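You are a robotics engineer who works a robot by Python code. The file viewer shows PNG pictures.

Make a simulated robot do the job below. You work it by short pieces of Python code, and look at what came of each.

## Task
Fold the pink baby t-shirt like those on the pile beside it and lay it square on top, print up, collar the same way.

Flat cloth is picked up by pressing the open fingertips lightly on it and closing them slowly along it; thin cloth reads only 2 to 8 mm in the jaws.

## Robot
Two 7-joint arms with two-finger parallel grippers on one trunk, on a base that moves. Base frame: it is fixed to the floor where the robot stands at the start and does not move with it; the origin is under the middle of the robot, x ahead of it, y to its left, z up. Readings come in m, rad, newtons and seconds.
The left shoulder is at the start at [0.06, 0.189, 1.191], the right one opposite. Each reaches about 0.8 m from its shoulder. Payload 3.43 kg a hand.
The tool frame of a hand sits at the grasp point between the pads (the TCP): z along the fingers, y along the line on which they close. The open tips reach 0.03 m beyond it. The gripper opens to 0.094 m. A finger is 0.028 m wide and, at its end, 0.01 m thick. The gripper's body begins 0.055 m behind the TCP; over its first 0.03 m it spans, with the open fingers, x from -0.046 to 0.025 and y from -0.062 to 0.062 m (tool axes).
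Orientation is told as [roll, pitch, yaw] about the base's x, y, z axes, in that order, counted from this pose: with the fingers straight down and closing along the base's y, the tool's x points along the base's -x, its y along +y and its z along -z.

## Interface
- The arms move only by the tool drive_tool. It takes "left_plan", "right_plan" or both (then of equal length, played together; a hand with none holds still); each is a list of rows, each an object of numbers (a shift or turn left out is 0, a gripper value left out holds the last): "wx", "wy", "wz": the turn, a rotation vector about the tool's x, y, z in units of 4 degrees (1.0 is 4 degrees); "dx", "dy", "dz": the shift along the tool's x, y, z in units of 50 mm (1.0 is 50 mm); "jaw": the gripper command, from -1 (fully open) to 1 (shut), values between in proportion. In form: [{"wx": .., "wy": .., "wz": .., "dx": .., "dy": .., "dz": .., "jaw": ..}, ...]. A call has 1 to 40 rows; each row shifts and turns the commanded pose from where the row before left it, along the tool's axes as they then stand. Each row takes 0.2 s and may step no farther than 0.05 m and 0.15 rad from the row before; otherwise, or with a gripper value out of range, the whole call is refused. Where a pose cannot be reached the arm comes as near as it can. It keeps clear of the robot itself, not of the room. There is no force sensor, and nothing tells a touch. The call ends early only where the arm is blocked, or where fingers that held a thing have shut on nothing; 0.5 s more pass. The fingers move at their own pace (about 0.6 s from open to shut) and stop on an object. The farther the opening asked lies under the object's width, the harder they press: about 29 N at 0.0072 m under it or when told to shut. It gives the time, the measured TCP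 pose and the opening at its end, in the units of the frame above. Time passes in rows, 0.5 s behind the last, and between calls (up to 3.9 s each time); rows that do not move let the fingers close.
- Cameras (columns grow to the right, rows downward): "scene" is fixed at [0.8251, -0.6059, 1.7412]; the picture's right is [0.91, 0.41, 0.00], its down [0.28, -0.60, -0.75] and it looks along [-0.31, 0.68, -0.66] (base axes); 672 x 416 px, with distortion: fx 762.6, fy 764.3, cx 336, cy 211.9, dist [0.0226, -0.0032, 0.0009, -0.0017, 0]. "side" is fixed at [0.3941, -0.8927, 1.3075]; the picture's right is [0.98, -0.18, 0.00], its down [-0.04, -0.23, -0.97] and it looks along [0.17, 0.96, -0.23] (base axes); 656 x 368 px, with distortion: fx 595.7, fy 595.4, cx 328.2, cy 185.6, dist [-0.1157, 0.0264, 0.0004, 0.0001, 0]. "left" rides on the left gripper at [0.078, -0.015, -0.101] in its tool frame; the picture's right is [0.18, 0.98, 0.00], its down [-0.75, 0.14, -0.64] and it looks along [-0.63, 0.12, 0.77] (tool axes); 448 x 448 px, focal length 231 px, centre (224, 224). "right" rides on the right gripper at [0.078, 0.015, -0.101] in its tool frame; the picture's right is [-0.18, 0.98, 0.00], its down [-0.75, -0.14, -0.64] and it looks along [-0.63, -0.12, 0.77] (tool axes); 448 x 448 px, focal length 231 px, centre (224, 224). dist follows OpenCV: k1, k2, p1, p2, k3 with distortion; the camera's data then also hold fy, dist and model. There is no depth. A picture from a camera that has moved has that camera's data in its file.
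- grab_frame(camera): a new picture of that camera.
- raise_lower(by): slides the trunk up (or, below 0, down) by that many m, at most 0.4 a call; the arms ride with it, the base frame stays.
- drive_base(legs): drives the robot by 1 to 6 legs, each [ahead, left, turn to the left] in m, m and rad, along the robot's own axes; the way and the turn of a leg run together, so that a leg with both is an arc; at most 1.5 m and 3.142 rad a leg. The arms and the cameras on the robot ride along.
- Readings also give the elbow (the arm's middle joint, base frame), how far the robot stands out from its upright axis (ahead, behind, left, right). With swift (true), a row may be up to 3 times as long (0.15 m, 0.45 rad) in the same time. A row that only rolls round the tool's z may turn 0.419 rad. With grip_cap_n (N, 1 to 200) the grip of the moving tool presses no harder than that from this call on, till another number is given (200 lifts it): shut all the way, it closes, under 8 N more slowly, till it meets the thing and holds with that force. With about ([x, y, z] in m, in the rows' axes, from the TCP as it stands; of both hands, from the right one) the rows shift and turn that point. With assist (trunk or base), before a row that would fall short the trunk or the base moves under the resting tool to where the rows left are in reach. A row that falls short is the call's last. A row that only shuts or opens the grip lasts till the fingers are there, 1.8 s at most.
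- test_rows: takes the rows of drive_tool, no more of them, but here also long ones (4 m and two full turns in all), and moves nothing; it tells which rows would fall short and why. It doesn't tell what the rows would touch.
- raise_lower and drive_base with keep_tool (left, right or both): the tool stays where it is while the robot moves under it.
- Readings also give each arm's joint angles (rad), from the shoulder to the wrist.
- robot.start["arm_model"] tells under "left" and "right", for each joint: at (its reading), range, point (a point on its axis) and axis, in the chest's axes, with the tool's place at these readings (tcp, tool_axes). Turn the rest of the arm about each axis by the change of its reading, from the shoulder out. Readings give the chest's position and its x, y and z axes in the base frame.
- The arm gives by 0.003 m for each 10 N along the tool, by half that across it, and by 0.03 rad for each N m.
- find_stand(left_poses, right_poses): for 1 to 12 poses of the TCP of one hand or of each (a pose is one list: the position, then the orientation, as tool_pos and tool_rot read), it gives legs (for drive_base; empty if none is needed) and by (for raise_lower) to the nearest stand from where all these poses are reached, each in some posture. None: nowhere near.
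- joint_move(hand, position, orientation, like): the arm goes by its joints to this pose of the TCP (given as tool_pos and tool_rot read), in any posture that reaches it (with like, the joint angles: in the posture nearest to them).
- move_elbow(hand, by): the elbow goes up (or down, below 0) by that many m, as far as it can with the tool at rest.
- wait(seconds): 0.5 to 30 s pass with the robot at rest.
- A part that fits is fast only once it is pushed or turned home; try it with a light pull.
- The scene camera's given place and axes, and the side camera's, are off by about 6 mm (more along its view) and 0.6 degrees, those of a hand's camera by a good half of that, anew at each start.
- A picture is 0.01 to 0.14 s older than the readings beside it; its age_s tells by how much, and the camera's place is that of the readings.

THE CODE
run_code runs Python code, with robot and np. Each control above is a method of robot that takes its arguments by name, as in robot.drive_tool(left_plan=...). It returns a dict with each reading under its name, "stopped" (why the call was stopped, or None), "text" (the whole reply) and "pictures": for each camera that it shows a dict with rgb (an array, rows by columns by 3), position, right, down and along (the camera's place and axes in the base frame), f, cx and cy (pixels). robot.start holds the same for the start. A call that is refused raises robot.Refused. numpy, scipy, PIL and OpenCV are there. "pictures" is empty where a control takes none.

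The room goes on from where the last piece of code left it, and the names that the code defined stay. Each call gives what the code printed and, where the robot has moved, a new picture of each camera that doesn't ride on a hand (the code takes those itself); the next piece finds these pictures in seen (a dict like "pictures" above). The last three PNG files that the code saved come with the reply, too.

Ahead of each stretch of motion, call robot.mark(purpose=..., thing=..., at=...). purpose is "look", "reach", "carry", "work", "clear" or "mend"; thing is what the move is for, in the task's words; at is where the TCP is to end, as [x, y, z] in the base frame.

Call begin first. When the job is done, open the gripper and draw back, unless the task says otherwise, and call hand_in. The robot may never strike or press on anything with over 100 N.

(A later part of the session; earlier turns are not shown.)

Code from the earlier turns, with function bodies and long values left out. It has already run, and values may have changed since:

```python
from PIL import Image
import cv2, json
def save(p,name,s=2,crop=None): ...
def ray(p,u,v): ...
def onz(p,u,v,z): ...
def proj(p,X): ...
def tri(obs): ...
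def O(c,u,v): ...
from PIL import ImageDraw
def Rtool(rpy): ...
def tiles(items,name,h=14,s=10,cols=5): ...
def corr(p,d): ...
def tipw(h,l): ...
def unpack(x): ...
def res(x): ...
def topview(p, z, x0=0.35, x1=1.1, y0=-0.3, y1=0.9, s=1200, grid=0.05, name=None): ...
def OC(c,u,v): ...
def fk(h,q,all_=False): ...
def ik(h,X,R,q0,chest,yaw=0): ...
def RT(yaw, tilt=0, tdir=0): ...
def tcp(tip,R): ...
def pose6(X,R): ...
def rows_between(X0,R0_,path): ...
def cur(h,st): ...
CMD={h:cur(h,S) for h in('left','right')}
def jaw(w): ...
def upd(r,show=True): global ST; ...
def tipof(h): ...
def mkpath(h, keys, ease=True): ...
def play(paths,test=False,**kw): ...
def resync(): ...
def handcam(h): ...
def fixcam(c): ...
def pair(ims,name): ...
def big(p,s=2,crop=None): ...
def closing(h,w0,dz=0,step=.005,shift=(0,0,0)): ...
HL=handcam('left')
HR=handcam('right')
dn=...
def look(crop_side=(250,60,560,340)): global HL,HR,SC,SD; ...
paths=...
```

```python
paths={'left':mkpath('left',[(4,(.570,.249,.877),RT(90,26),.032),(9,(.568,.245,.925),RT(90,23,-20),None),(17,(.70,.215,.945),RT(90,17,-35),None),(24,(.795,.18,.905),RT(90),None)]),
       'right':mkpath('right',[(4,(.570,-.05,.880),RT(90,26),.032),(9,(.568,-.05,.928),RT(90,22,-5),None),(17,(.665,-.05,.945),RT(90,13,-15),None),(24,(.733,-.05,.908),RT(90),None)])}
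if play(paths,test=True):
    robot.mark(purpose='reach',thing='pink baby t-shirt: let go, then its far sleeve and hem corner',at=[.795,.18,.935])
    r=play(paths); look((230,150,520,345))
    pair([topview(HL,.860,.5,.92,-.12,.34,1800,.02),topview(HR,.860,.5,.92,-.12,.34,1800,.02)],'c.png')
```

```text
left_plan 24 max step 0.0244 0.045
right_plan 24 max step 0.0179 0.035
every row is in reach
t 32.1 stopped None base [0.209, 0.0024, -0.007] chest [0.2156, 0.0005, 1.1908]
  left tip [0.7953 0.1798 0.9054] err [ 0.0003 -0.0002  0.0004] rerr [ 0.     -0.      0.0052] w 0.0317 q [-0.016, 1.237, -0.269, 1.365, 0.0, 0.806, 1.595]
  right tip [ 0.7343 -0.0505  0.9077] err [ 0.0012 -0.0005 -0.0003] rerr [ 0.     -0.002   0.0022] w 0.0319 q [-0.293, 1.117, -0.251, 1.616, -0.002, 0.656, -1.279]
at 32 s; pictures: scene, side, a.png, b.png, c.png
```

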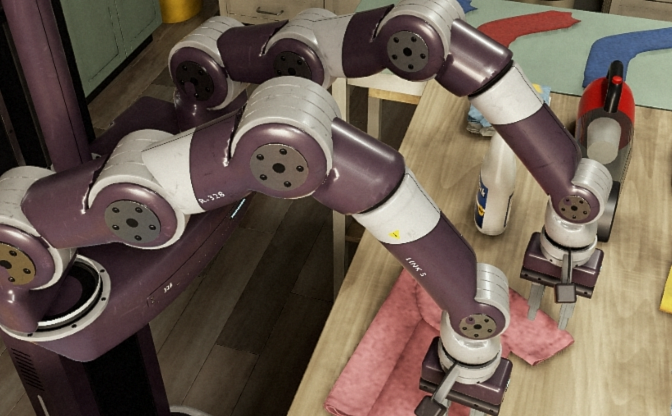

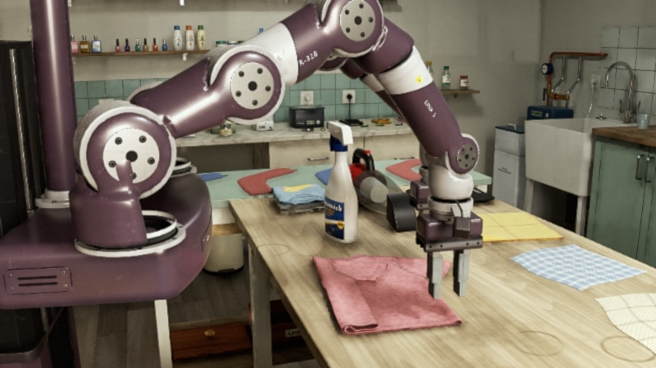

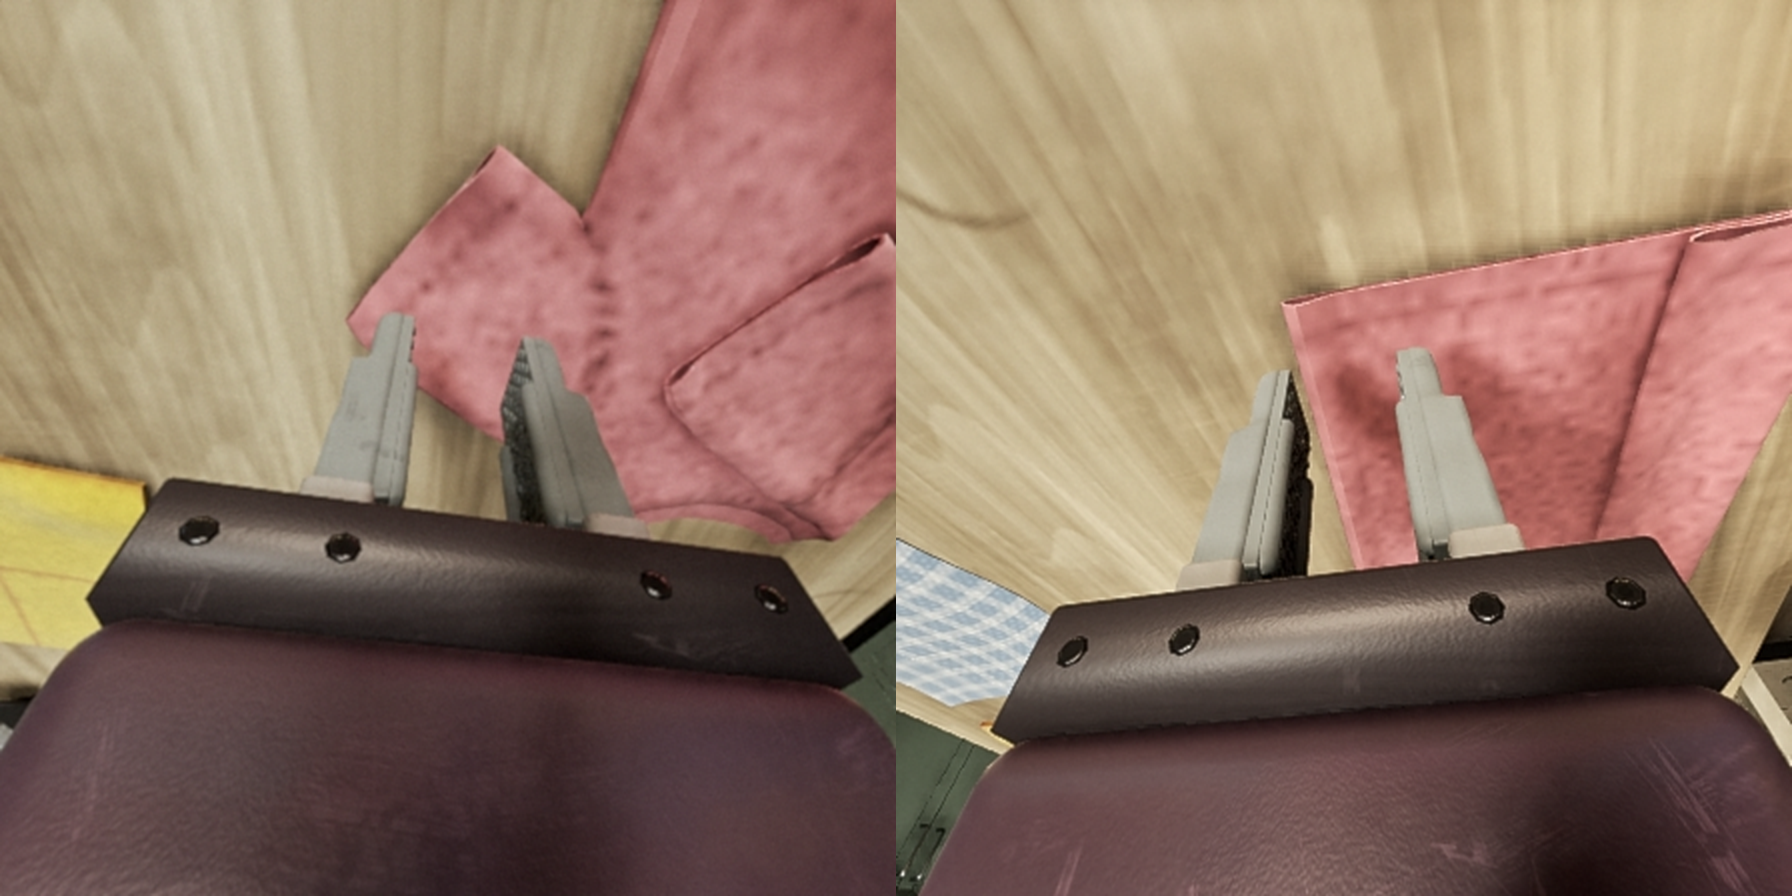

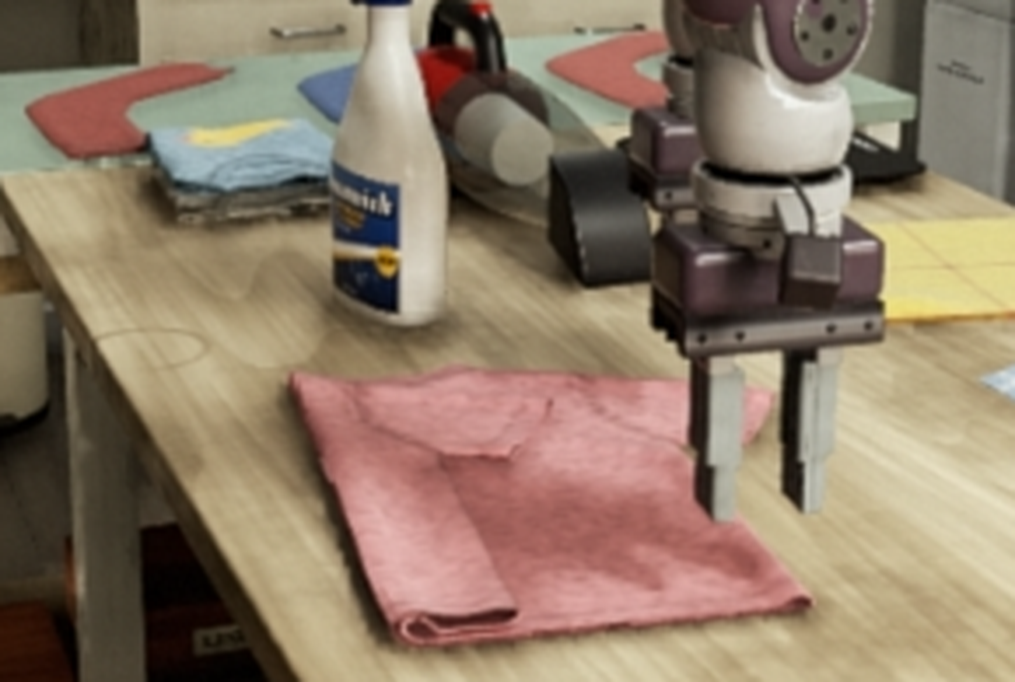

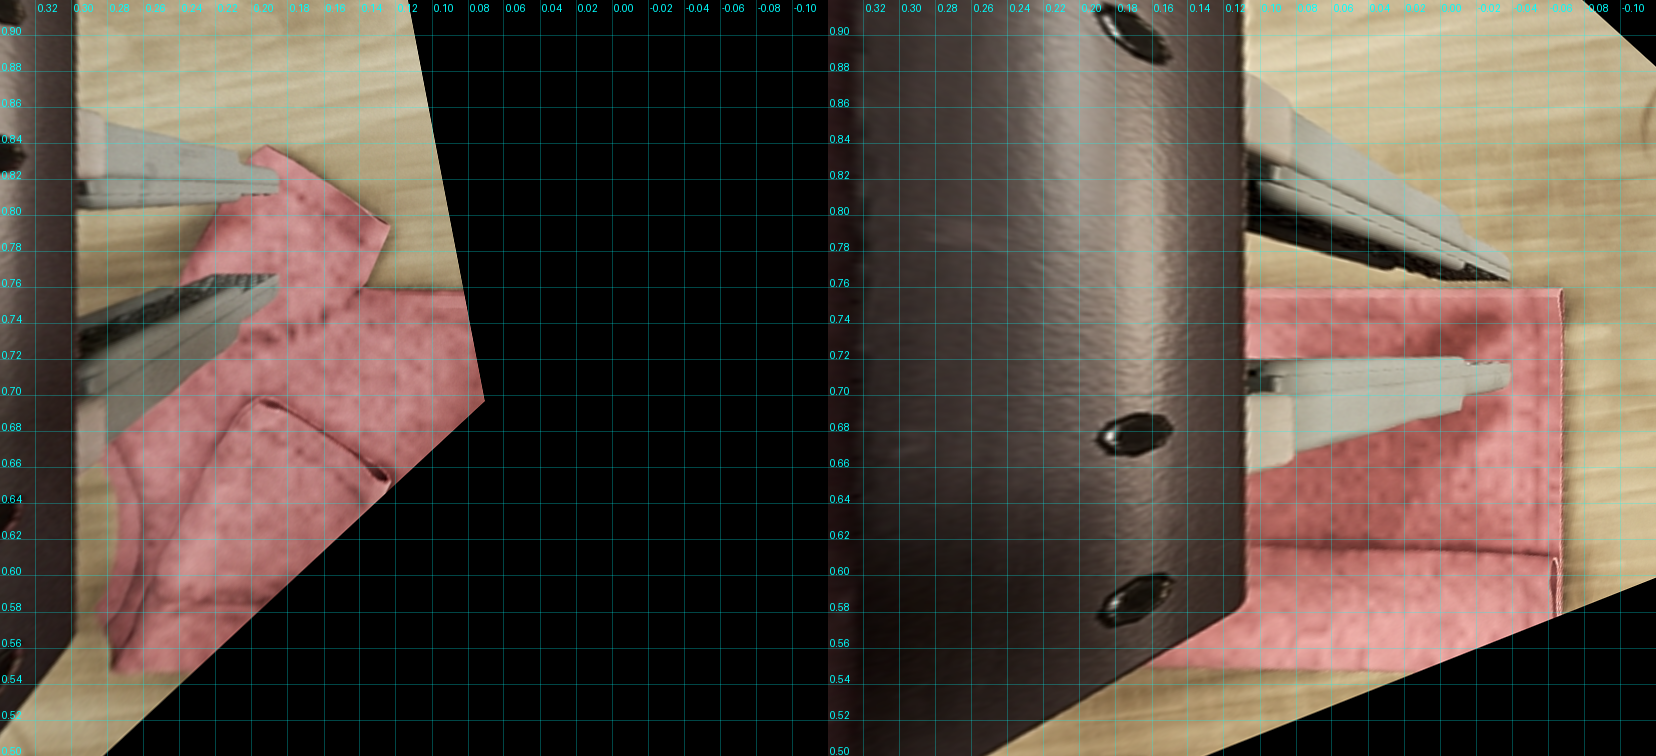

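```python
paths={'left':mkpath('left',[(4,(.804,.185,.872),RT(90),None),(7,(.804,.185,.857),None,None)]),
       'right':mkpath('right',[(4,(.738,-.051,.875),RT(90),.027),(7,(.738,-.051,.860),None,None)])}
if play(paths,test=True):
    robot.mark(purpose='reach',thing='pink baby t-shirt: far sleeve and hem corner',at=[.804,.185,.887])
    r=play(paths); look((300,200,520,345))
```

```text
left_plan 7 max step 0.011 0.0
right_plan 7 max step 0.0106 0.0
every row is in reach
t 33.9 stopped None base [0.209, 0.0023, -0.007] chest [0.2138, 0.0003, 1.1909]
  left tip [0.805  0.1848 0.8603] err [ 0.0009 -0.0001  0.0033] rerr [-0.002  -0.002   0.0052] w 0.0317 q [-0.005, 1.368, -0.248, 1.227, 0.0, 0.791, 1.583]
  right tip [ 0.7386 -0.051   0.8629] err [0.0006 0.0001 0.0029] rerr [-0.002  -0.      0.0022] w 0.0271 q [-0.29, 1.225, -0.222, 1.527, -0.002, 0.609, -1.281]
at 34 s; pictures: scene, side, a.png, b.png
```

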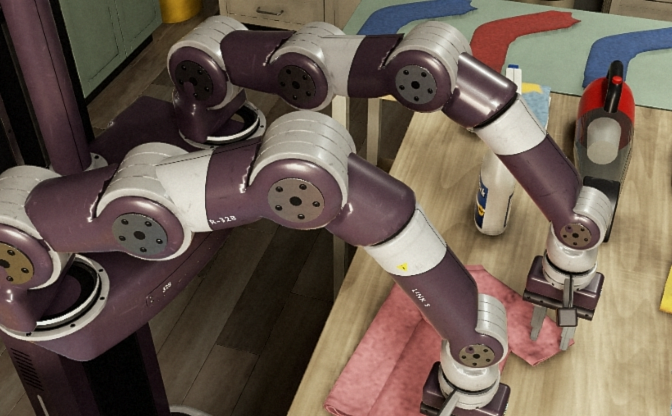

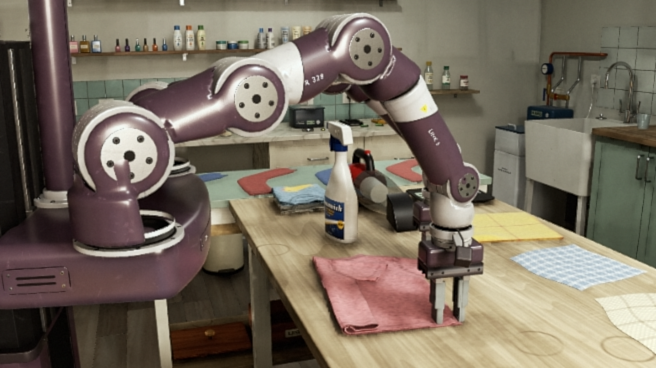

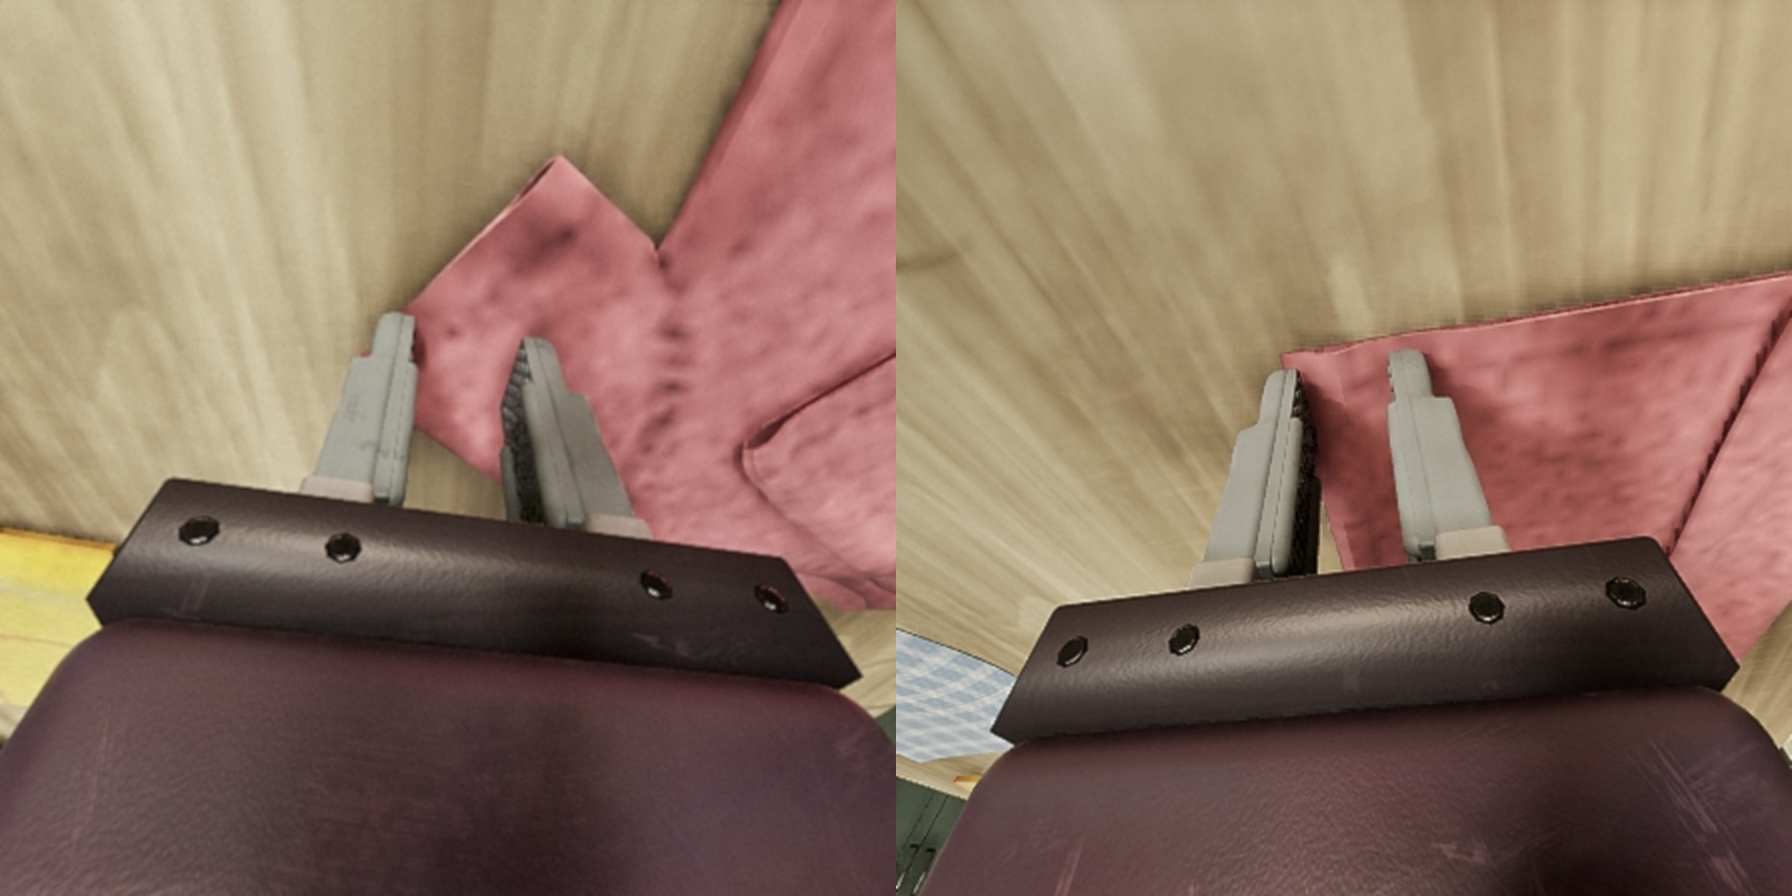

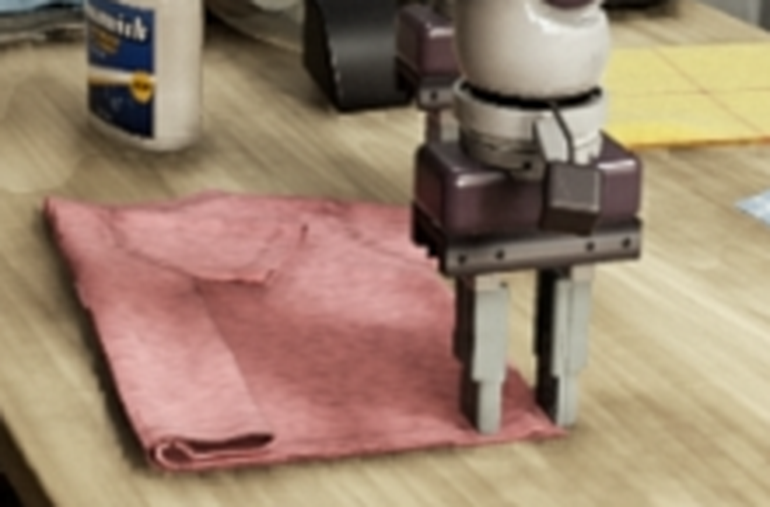

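```python
def closing2(h,w0,n,d,wend=.005):
    # close in n steps, the TCP moving along d by half of the closing, so that one finger stays put
    X,R=CMD[h]; out=[]
    for w in np.linspace(w0,.013,n+1)[1:]: out.append((X+np.array(d)*(w0-w)/2,R,jaw(w)))
    e=X+np.array(d)*(w0-wend)/2
    return out+[(e,R,1.0),(e,R,1.0)]
robot.mark(purpose='work',thing='pink baby t-shirt: pinch sleeve and hem corner',at=[.791,.185,.887])
r=play({'left':closing2('left',.032,4,(-1,0,0)),'right':closing2('right',.027,4,(-1,0,0))});look((300,200,520,345))
```

```text
t 35.3 stopped None base [0.2091, 0.0024, -0.007] chest [0.2146, 0.0004, 1.1908]
  left tip [0.7931 0.1844 0.8603] err [ 0.0024 -0.0007  0.0033] rerr [ 0.002  -0.007   0.0052] w 0.0036 q [-0.009, 1.316, -0.227, 1.319, -0.003, 0.726, 1.588]
  right tip [ 0.7302 -0.051   0.8632] err [0.003  0.0001 0.0032] rerr [-0.002  -0.008   0.0022] w 0.0036 q [-0.297, 1.194, -0.206, 1.581, -0.009, 0.565, -1.269]
at 35 s; pictures: scene, side, a.png, b.png
```

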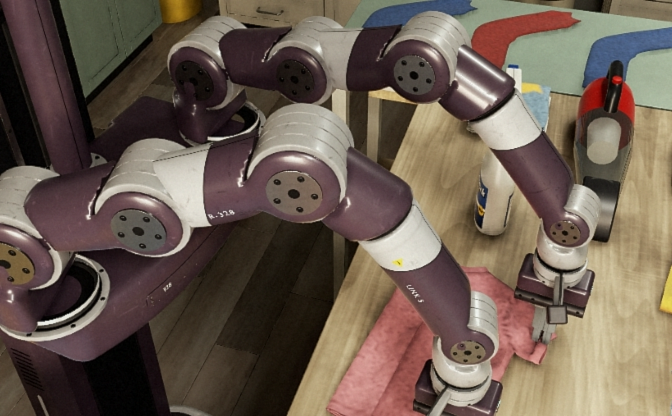

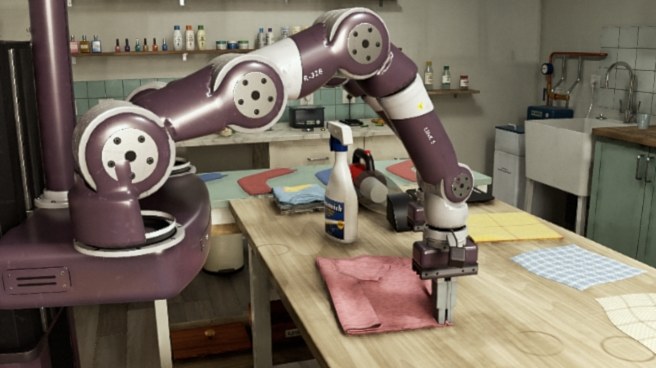

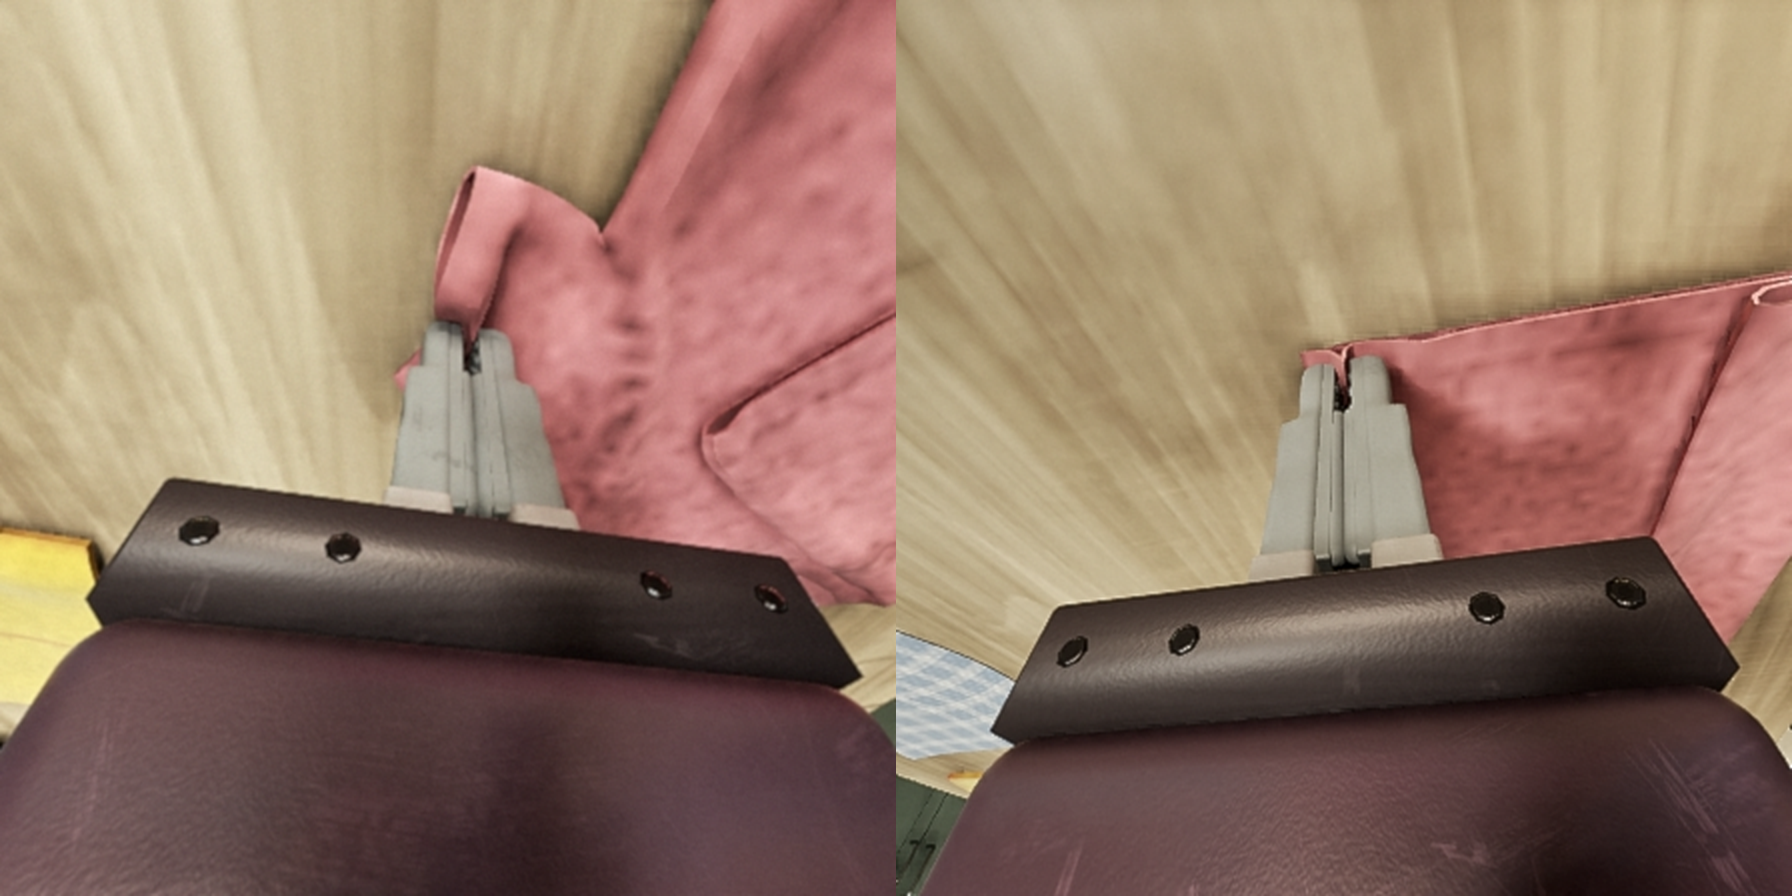

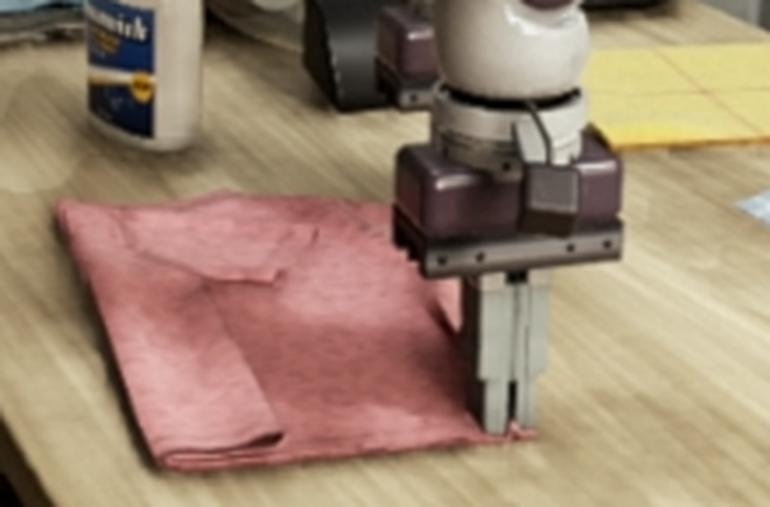

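```python
pair([topview(SC,.863,.5,.86,-.1,.32,2000,.02),topview(SD,.863,.5,.86,-.1,.32,2000,.02)],'a.png')
pair([topview(HL,.863,.5,.86,-.1,.32,2000,.02),topview(HR,.863,.5,.86,-.1,.32,2000,.02)],'b.png')
```

```text
at 35 s; pictures: a.png, b.png
```

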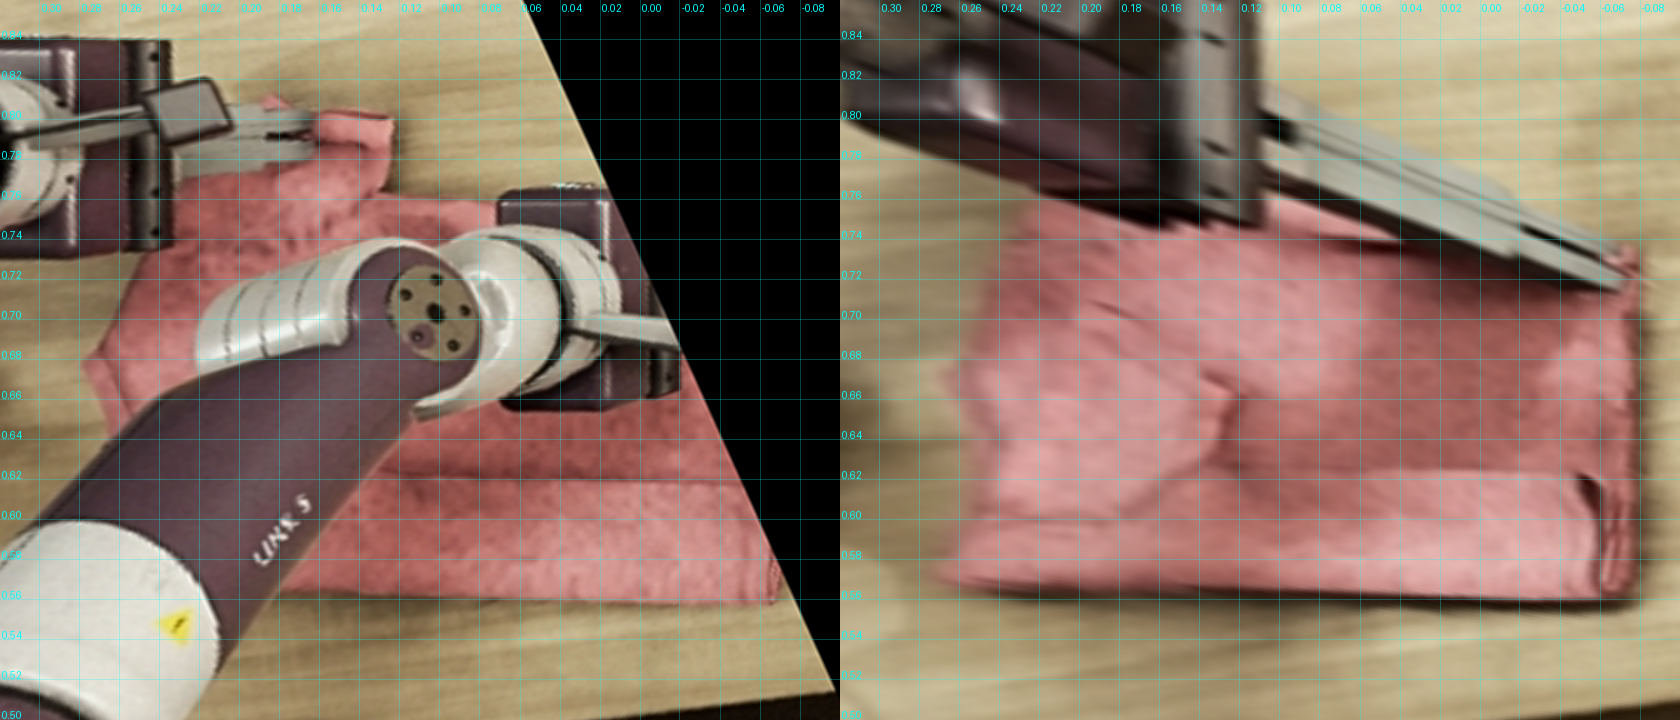

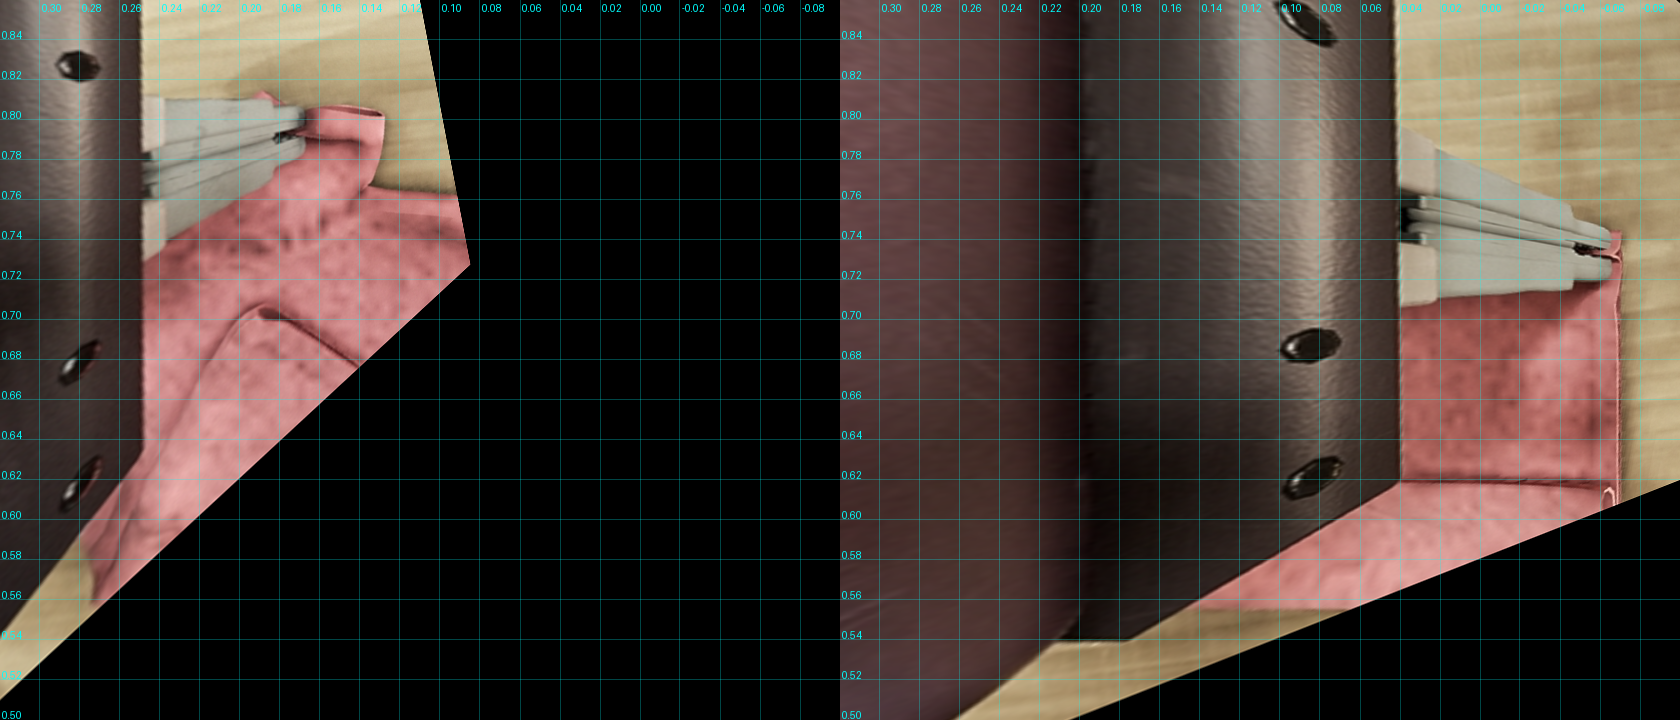

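```python
L=[(4,(.782,.185,.895),RT(90,2,-30),None),(8,(.735,.186,.933),RT(90,7,-35),None),(12,(.672,.187,.930),RT(90,12,-40),None),(17,(.621,.187,.881),RT(90,16,-45),None)]
Rr=[(4,(.726,-.052,.875),RT(90,5),None),(8,(.711,-.052,.889),RT(90,14),None),(12,(.690,-.052,.890),RT(90,25),None),(17,(.672,-.052,.878),RT(90,35),None)]
paths={'left':mkpath('left',L),'right':mkpath('right',Rr)}
if play(paths,test=True):
    robot.mark(purpose='work',thing='pink baby t-shirt: fold the second side in',at=[.615,.193,.91])
    r=play(paths); look((280,200,500,345))
```

```text
left_plan 17 max step 0.0199 0.024
right_plan 17 max step 0.0077 0.053
every row is in reach
t 39.3 stopped None base [0.209, 0.0024, -0.007] chest [0.2134, 0.0003, 1.1873]
  left tip [0.6212 0.1867 0.8813] err [ 0.0002 -0.0005  0.0004] rerr [0.0062 0.0009 0.0038] w 0.0021 q [0.14, 0.518, 0.548, 1.941, 1.745, 0.22, -0.295]
  right tip [ 0.672  -0.0514  0.8784] err [0.     0.0004 0.0004] rerr [0.004  0.0019 0.0032] w 0.0021 q [-0.475, 0.03, 1.557, 1.168, -2.143, 0.311, 0.991]
at 39 s; pictures: scene, side, a.png, b.png
```

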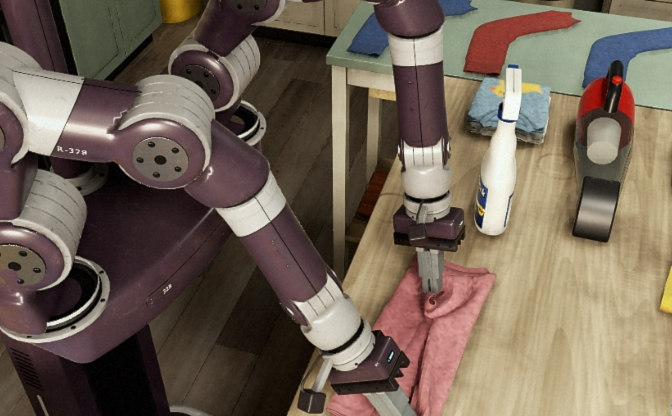

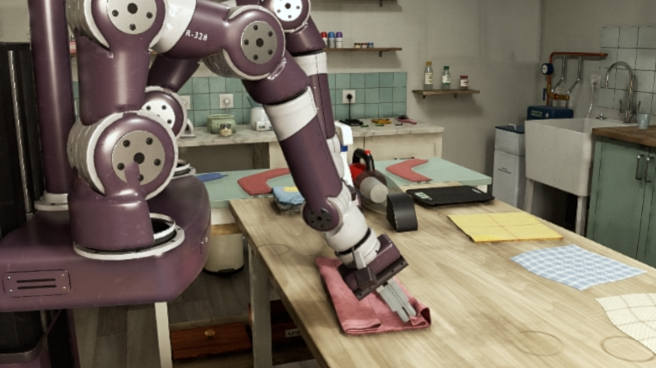

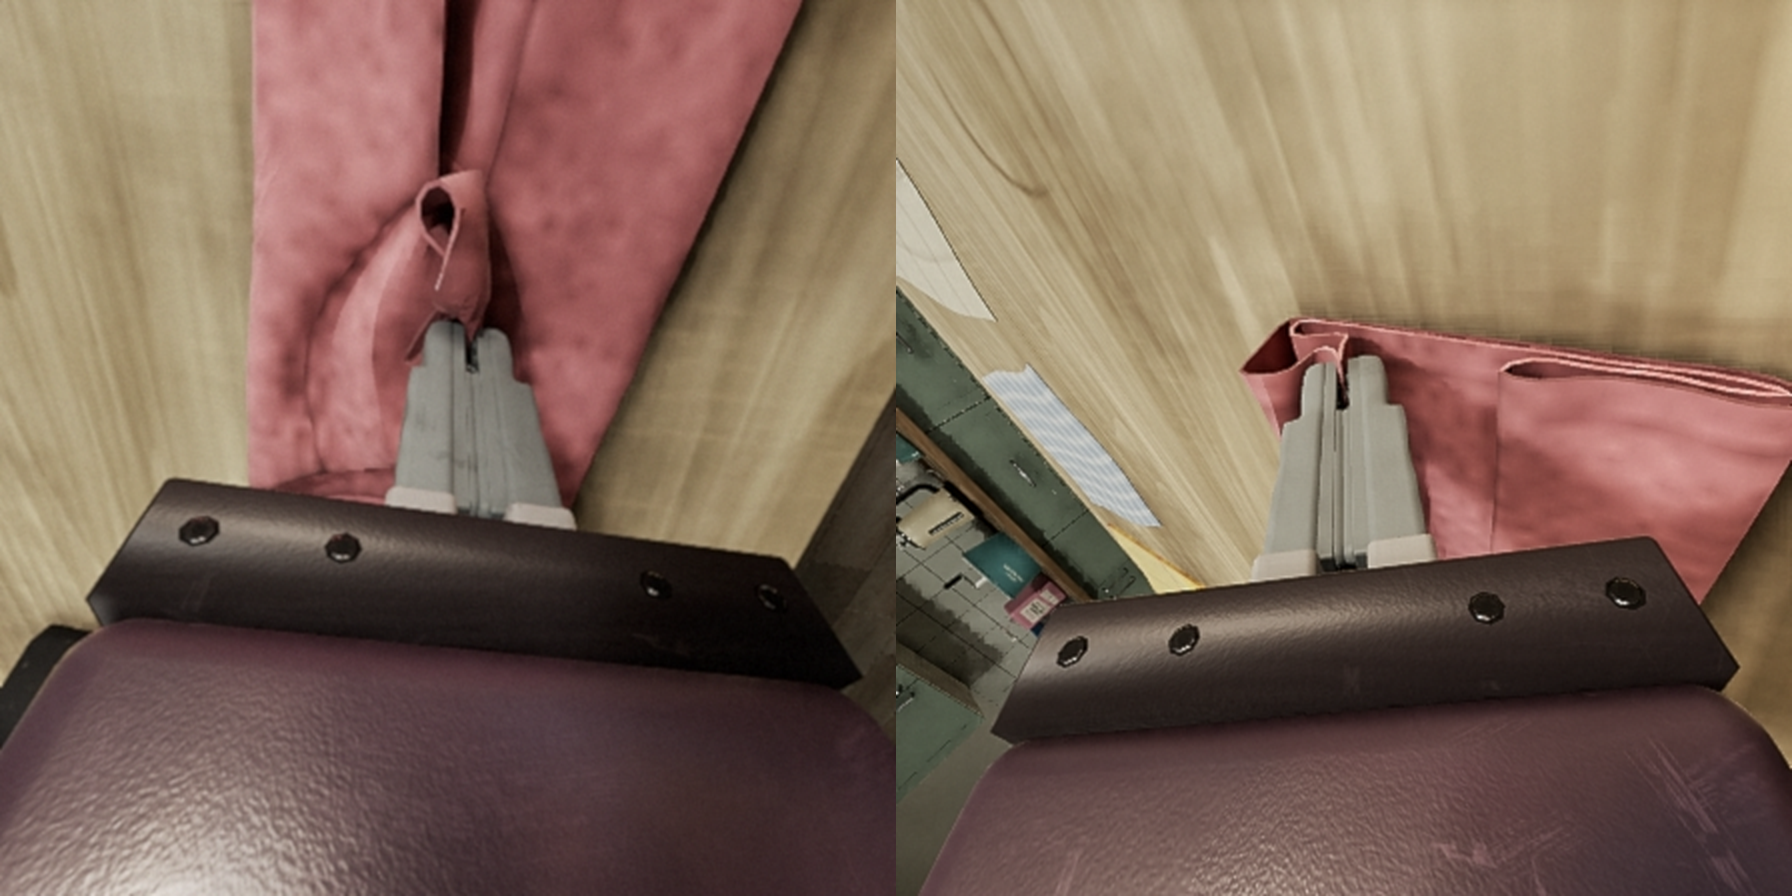

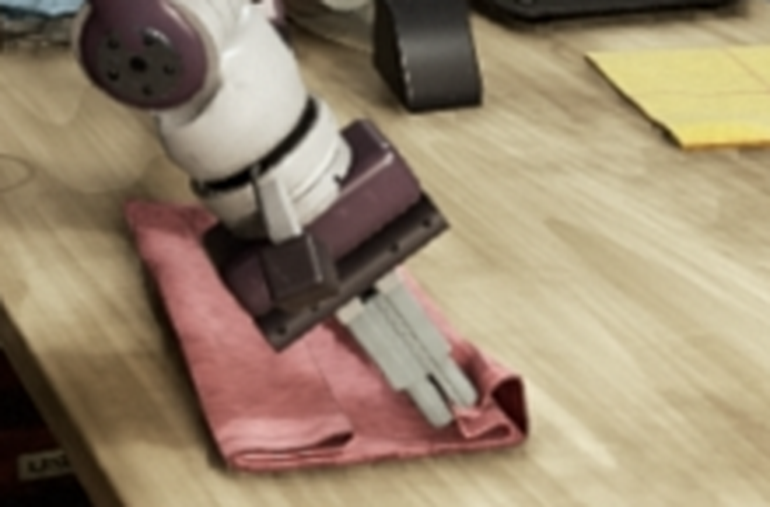

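```python
def section(p,y,x0=.53,x1=.75,z0=.84,z1=.92,s=6000,grid=.01):
    W=int((x1-x0)*s);H=int((z1-z0)*s)
    xx,zz=np.meshgrid(x0+np.arange(W)/s,z1-np.arange(H)/s)
    uv=proj(p,np.stack([xx.ravel(),np.full(xx.size,y),zz.ravel()],1)).astype(np.float32)
    im=Image.fromarray(cv2.remap(np.asarray(p['rgb']).astype(np.uint8),uv[:,0].reshape(H,W),uv[:,1].reshape(H,W),cv2.INTER_CUBIC));d=ImageDraw.Draw(im,'RGBA')
    for g in np.arange(x0,x1,grid): d.line(((g-x0)*s,0,(g-x0)*s,H),fill=(0,255,255,60));d.text(((g-x0)*s+2,2),f"{g:.2f}",fill=(0,255,255))
    for g in np.arange(z0,z1,grid): d.line((0,(z1-g)*s,W,(z1-g)*s),fill=(0,255,255,60));d.text((2,(z1-g)*s-11),f"{g:.2f}",fill=(0,255,255))
    return im
def stack(ims,name):
    o=Image.new('RGB',(max(i.width for i in ims),sum(i.height for i in ims)));y=0
    for i in ims: o.paste(i,(0,y));y+=i.height
    o.save(name)
stack([section(HR,-.068),section(SD,-.068)],'a.png')
pair([big(HR,7,(160,140,270,230)),big(HL,6,(180,70,280,200))],'b.png')
pair([topview(SC,.863,.5,.8,-.1,.32,2000,.02),topview(HL,.866,.5,.8,-.1,.32,2000,.02)],'c.png')
```

```text
at 39 s; pictures: a.png, b.png, c.png
```

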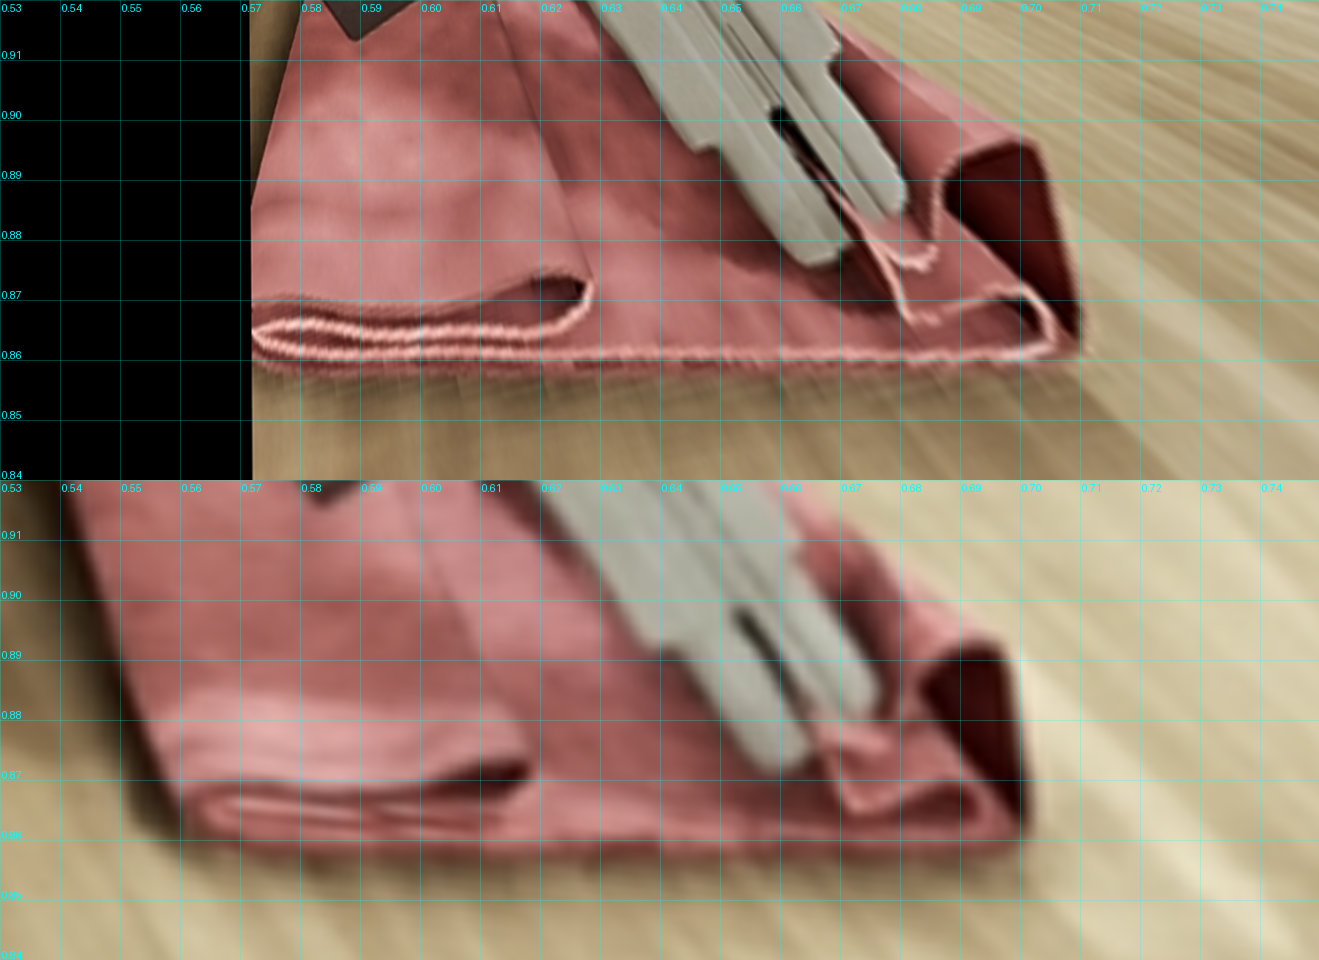

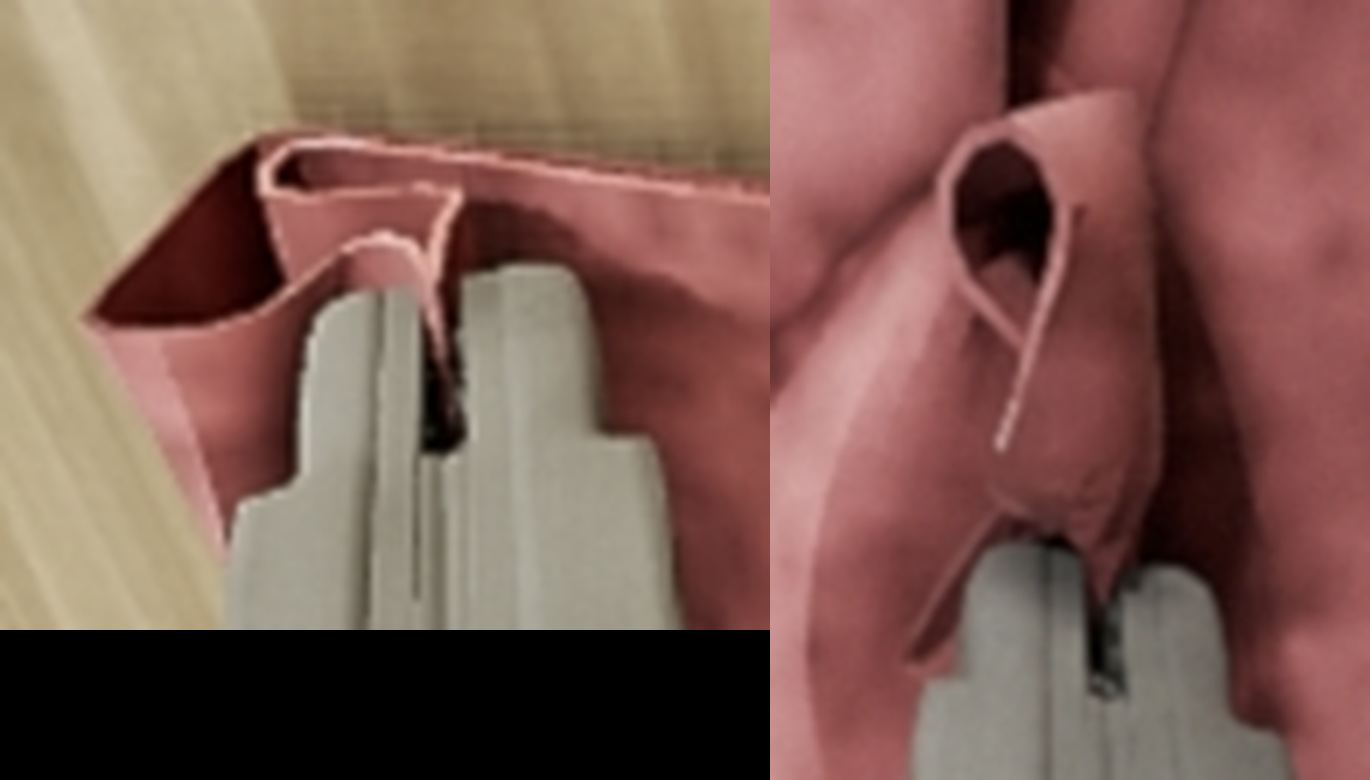

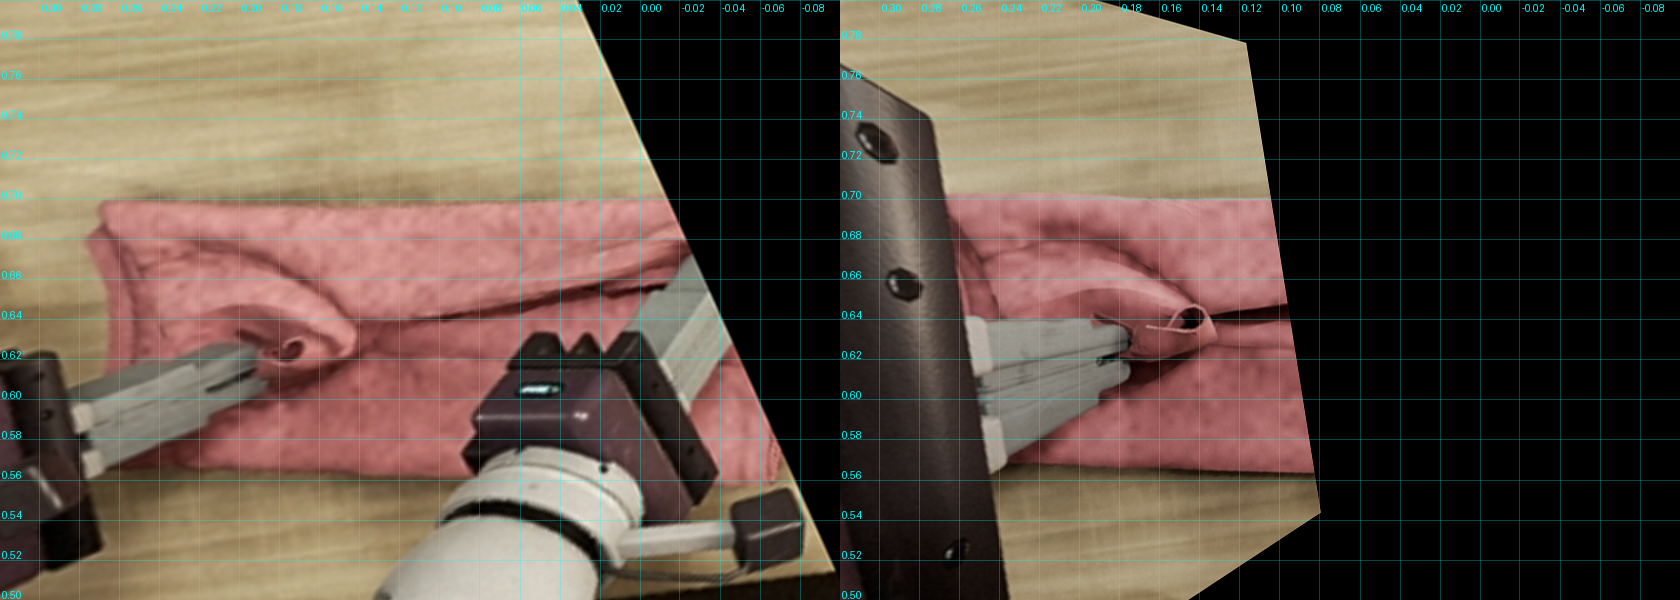

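```python
L=[(5,(.620,.187,.881),None,None),(10,(.603,.187,.887),RT(90,16,-45),.032),(16,(.595,.20,.945),RT(90,13,-55),None)]
Rr=[(5,(.649,-.052,.880),RT(90,35),None),(10,(.633,-.052,.887),RT(90,32),.030),(16,(.620,-.052,.945),RT(90,20),None)]
paths={'left':mkpath('left',L),'right':mkpath('right',Rr)}
if play(paths,test=True):
    robot.mark(purpose='work',thing='pink baby t-shirt: lay the second side flat and let go',at=[.595,.205,.975])
    r=play(paths); look((280,200,500,345))
    pair([topview(SC,.863,.5,.8,-.1,.32,2000,.02),topview(HL,.866,.5,.8,-.1,.32,2000,.02)],'c.png')
```

```text
left_plan 16 max step 0.0142 0.013
right_plan 16 max step 0.0141 0.039
every row is in reach
t 43.1 stopped None base [0.209, 0.0023, -0.007] chest [0.2138, 0.0006, 1.1908]
  left tip [0.5956 0.1997 0.9456] err [ 0.0005 -0.0004  0.0006] rerr [ 0.0043 -0.0043  0.0022] w 0.0321 q [0.182, 0.586, 0.024, 2.33, 1.126, 0.225, 0.288]
  right tip [ 0.621  -0.052   0.9441] err [ 0.001  -0.0001 -0.0009] rerr [ 0.002  -0.0019  0.0052] w 0.0302 q [-0.471, 0.264, 0.644, 1.941, -1.737, 0.155, 0.607]
at 43 s; pictures: scene, side, a.png, b.png, c.png
```

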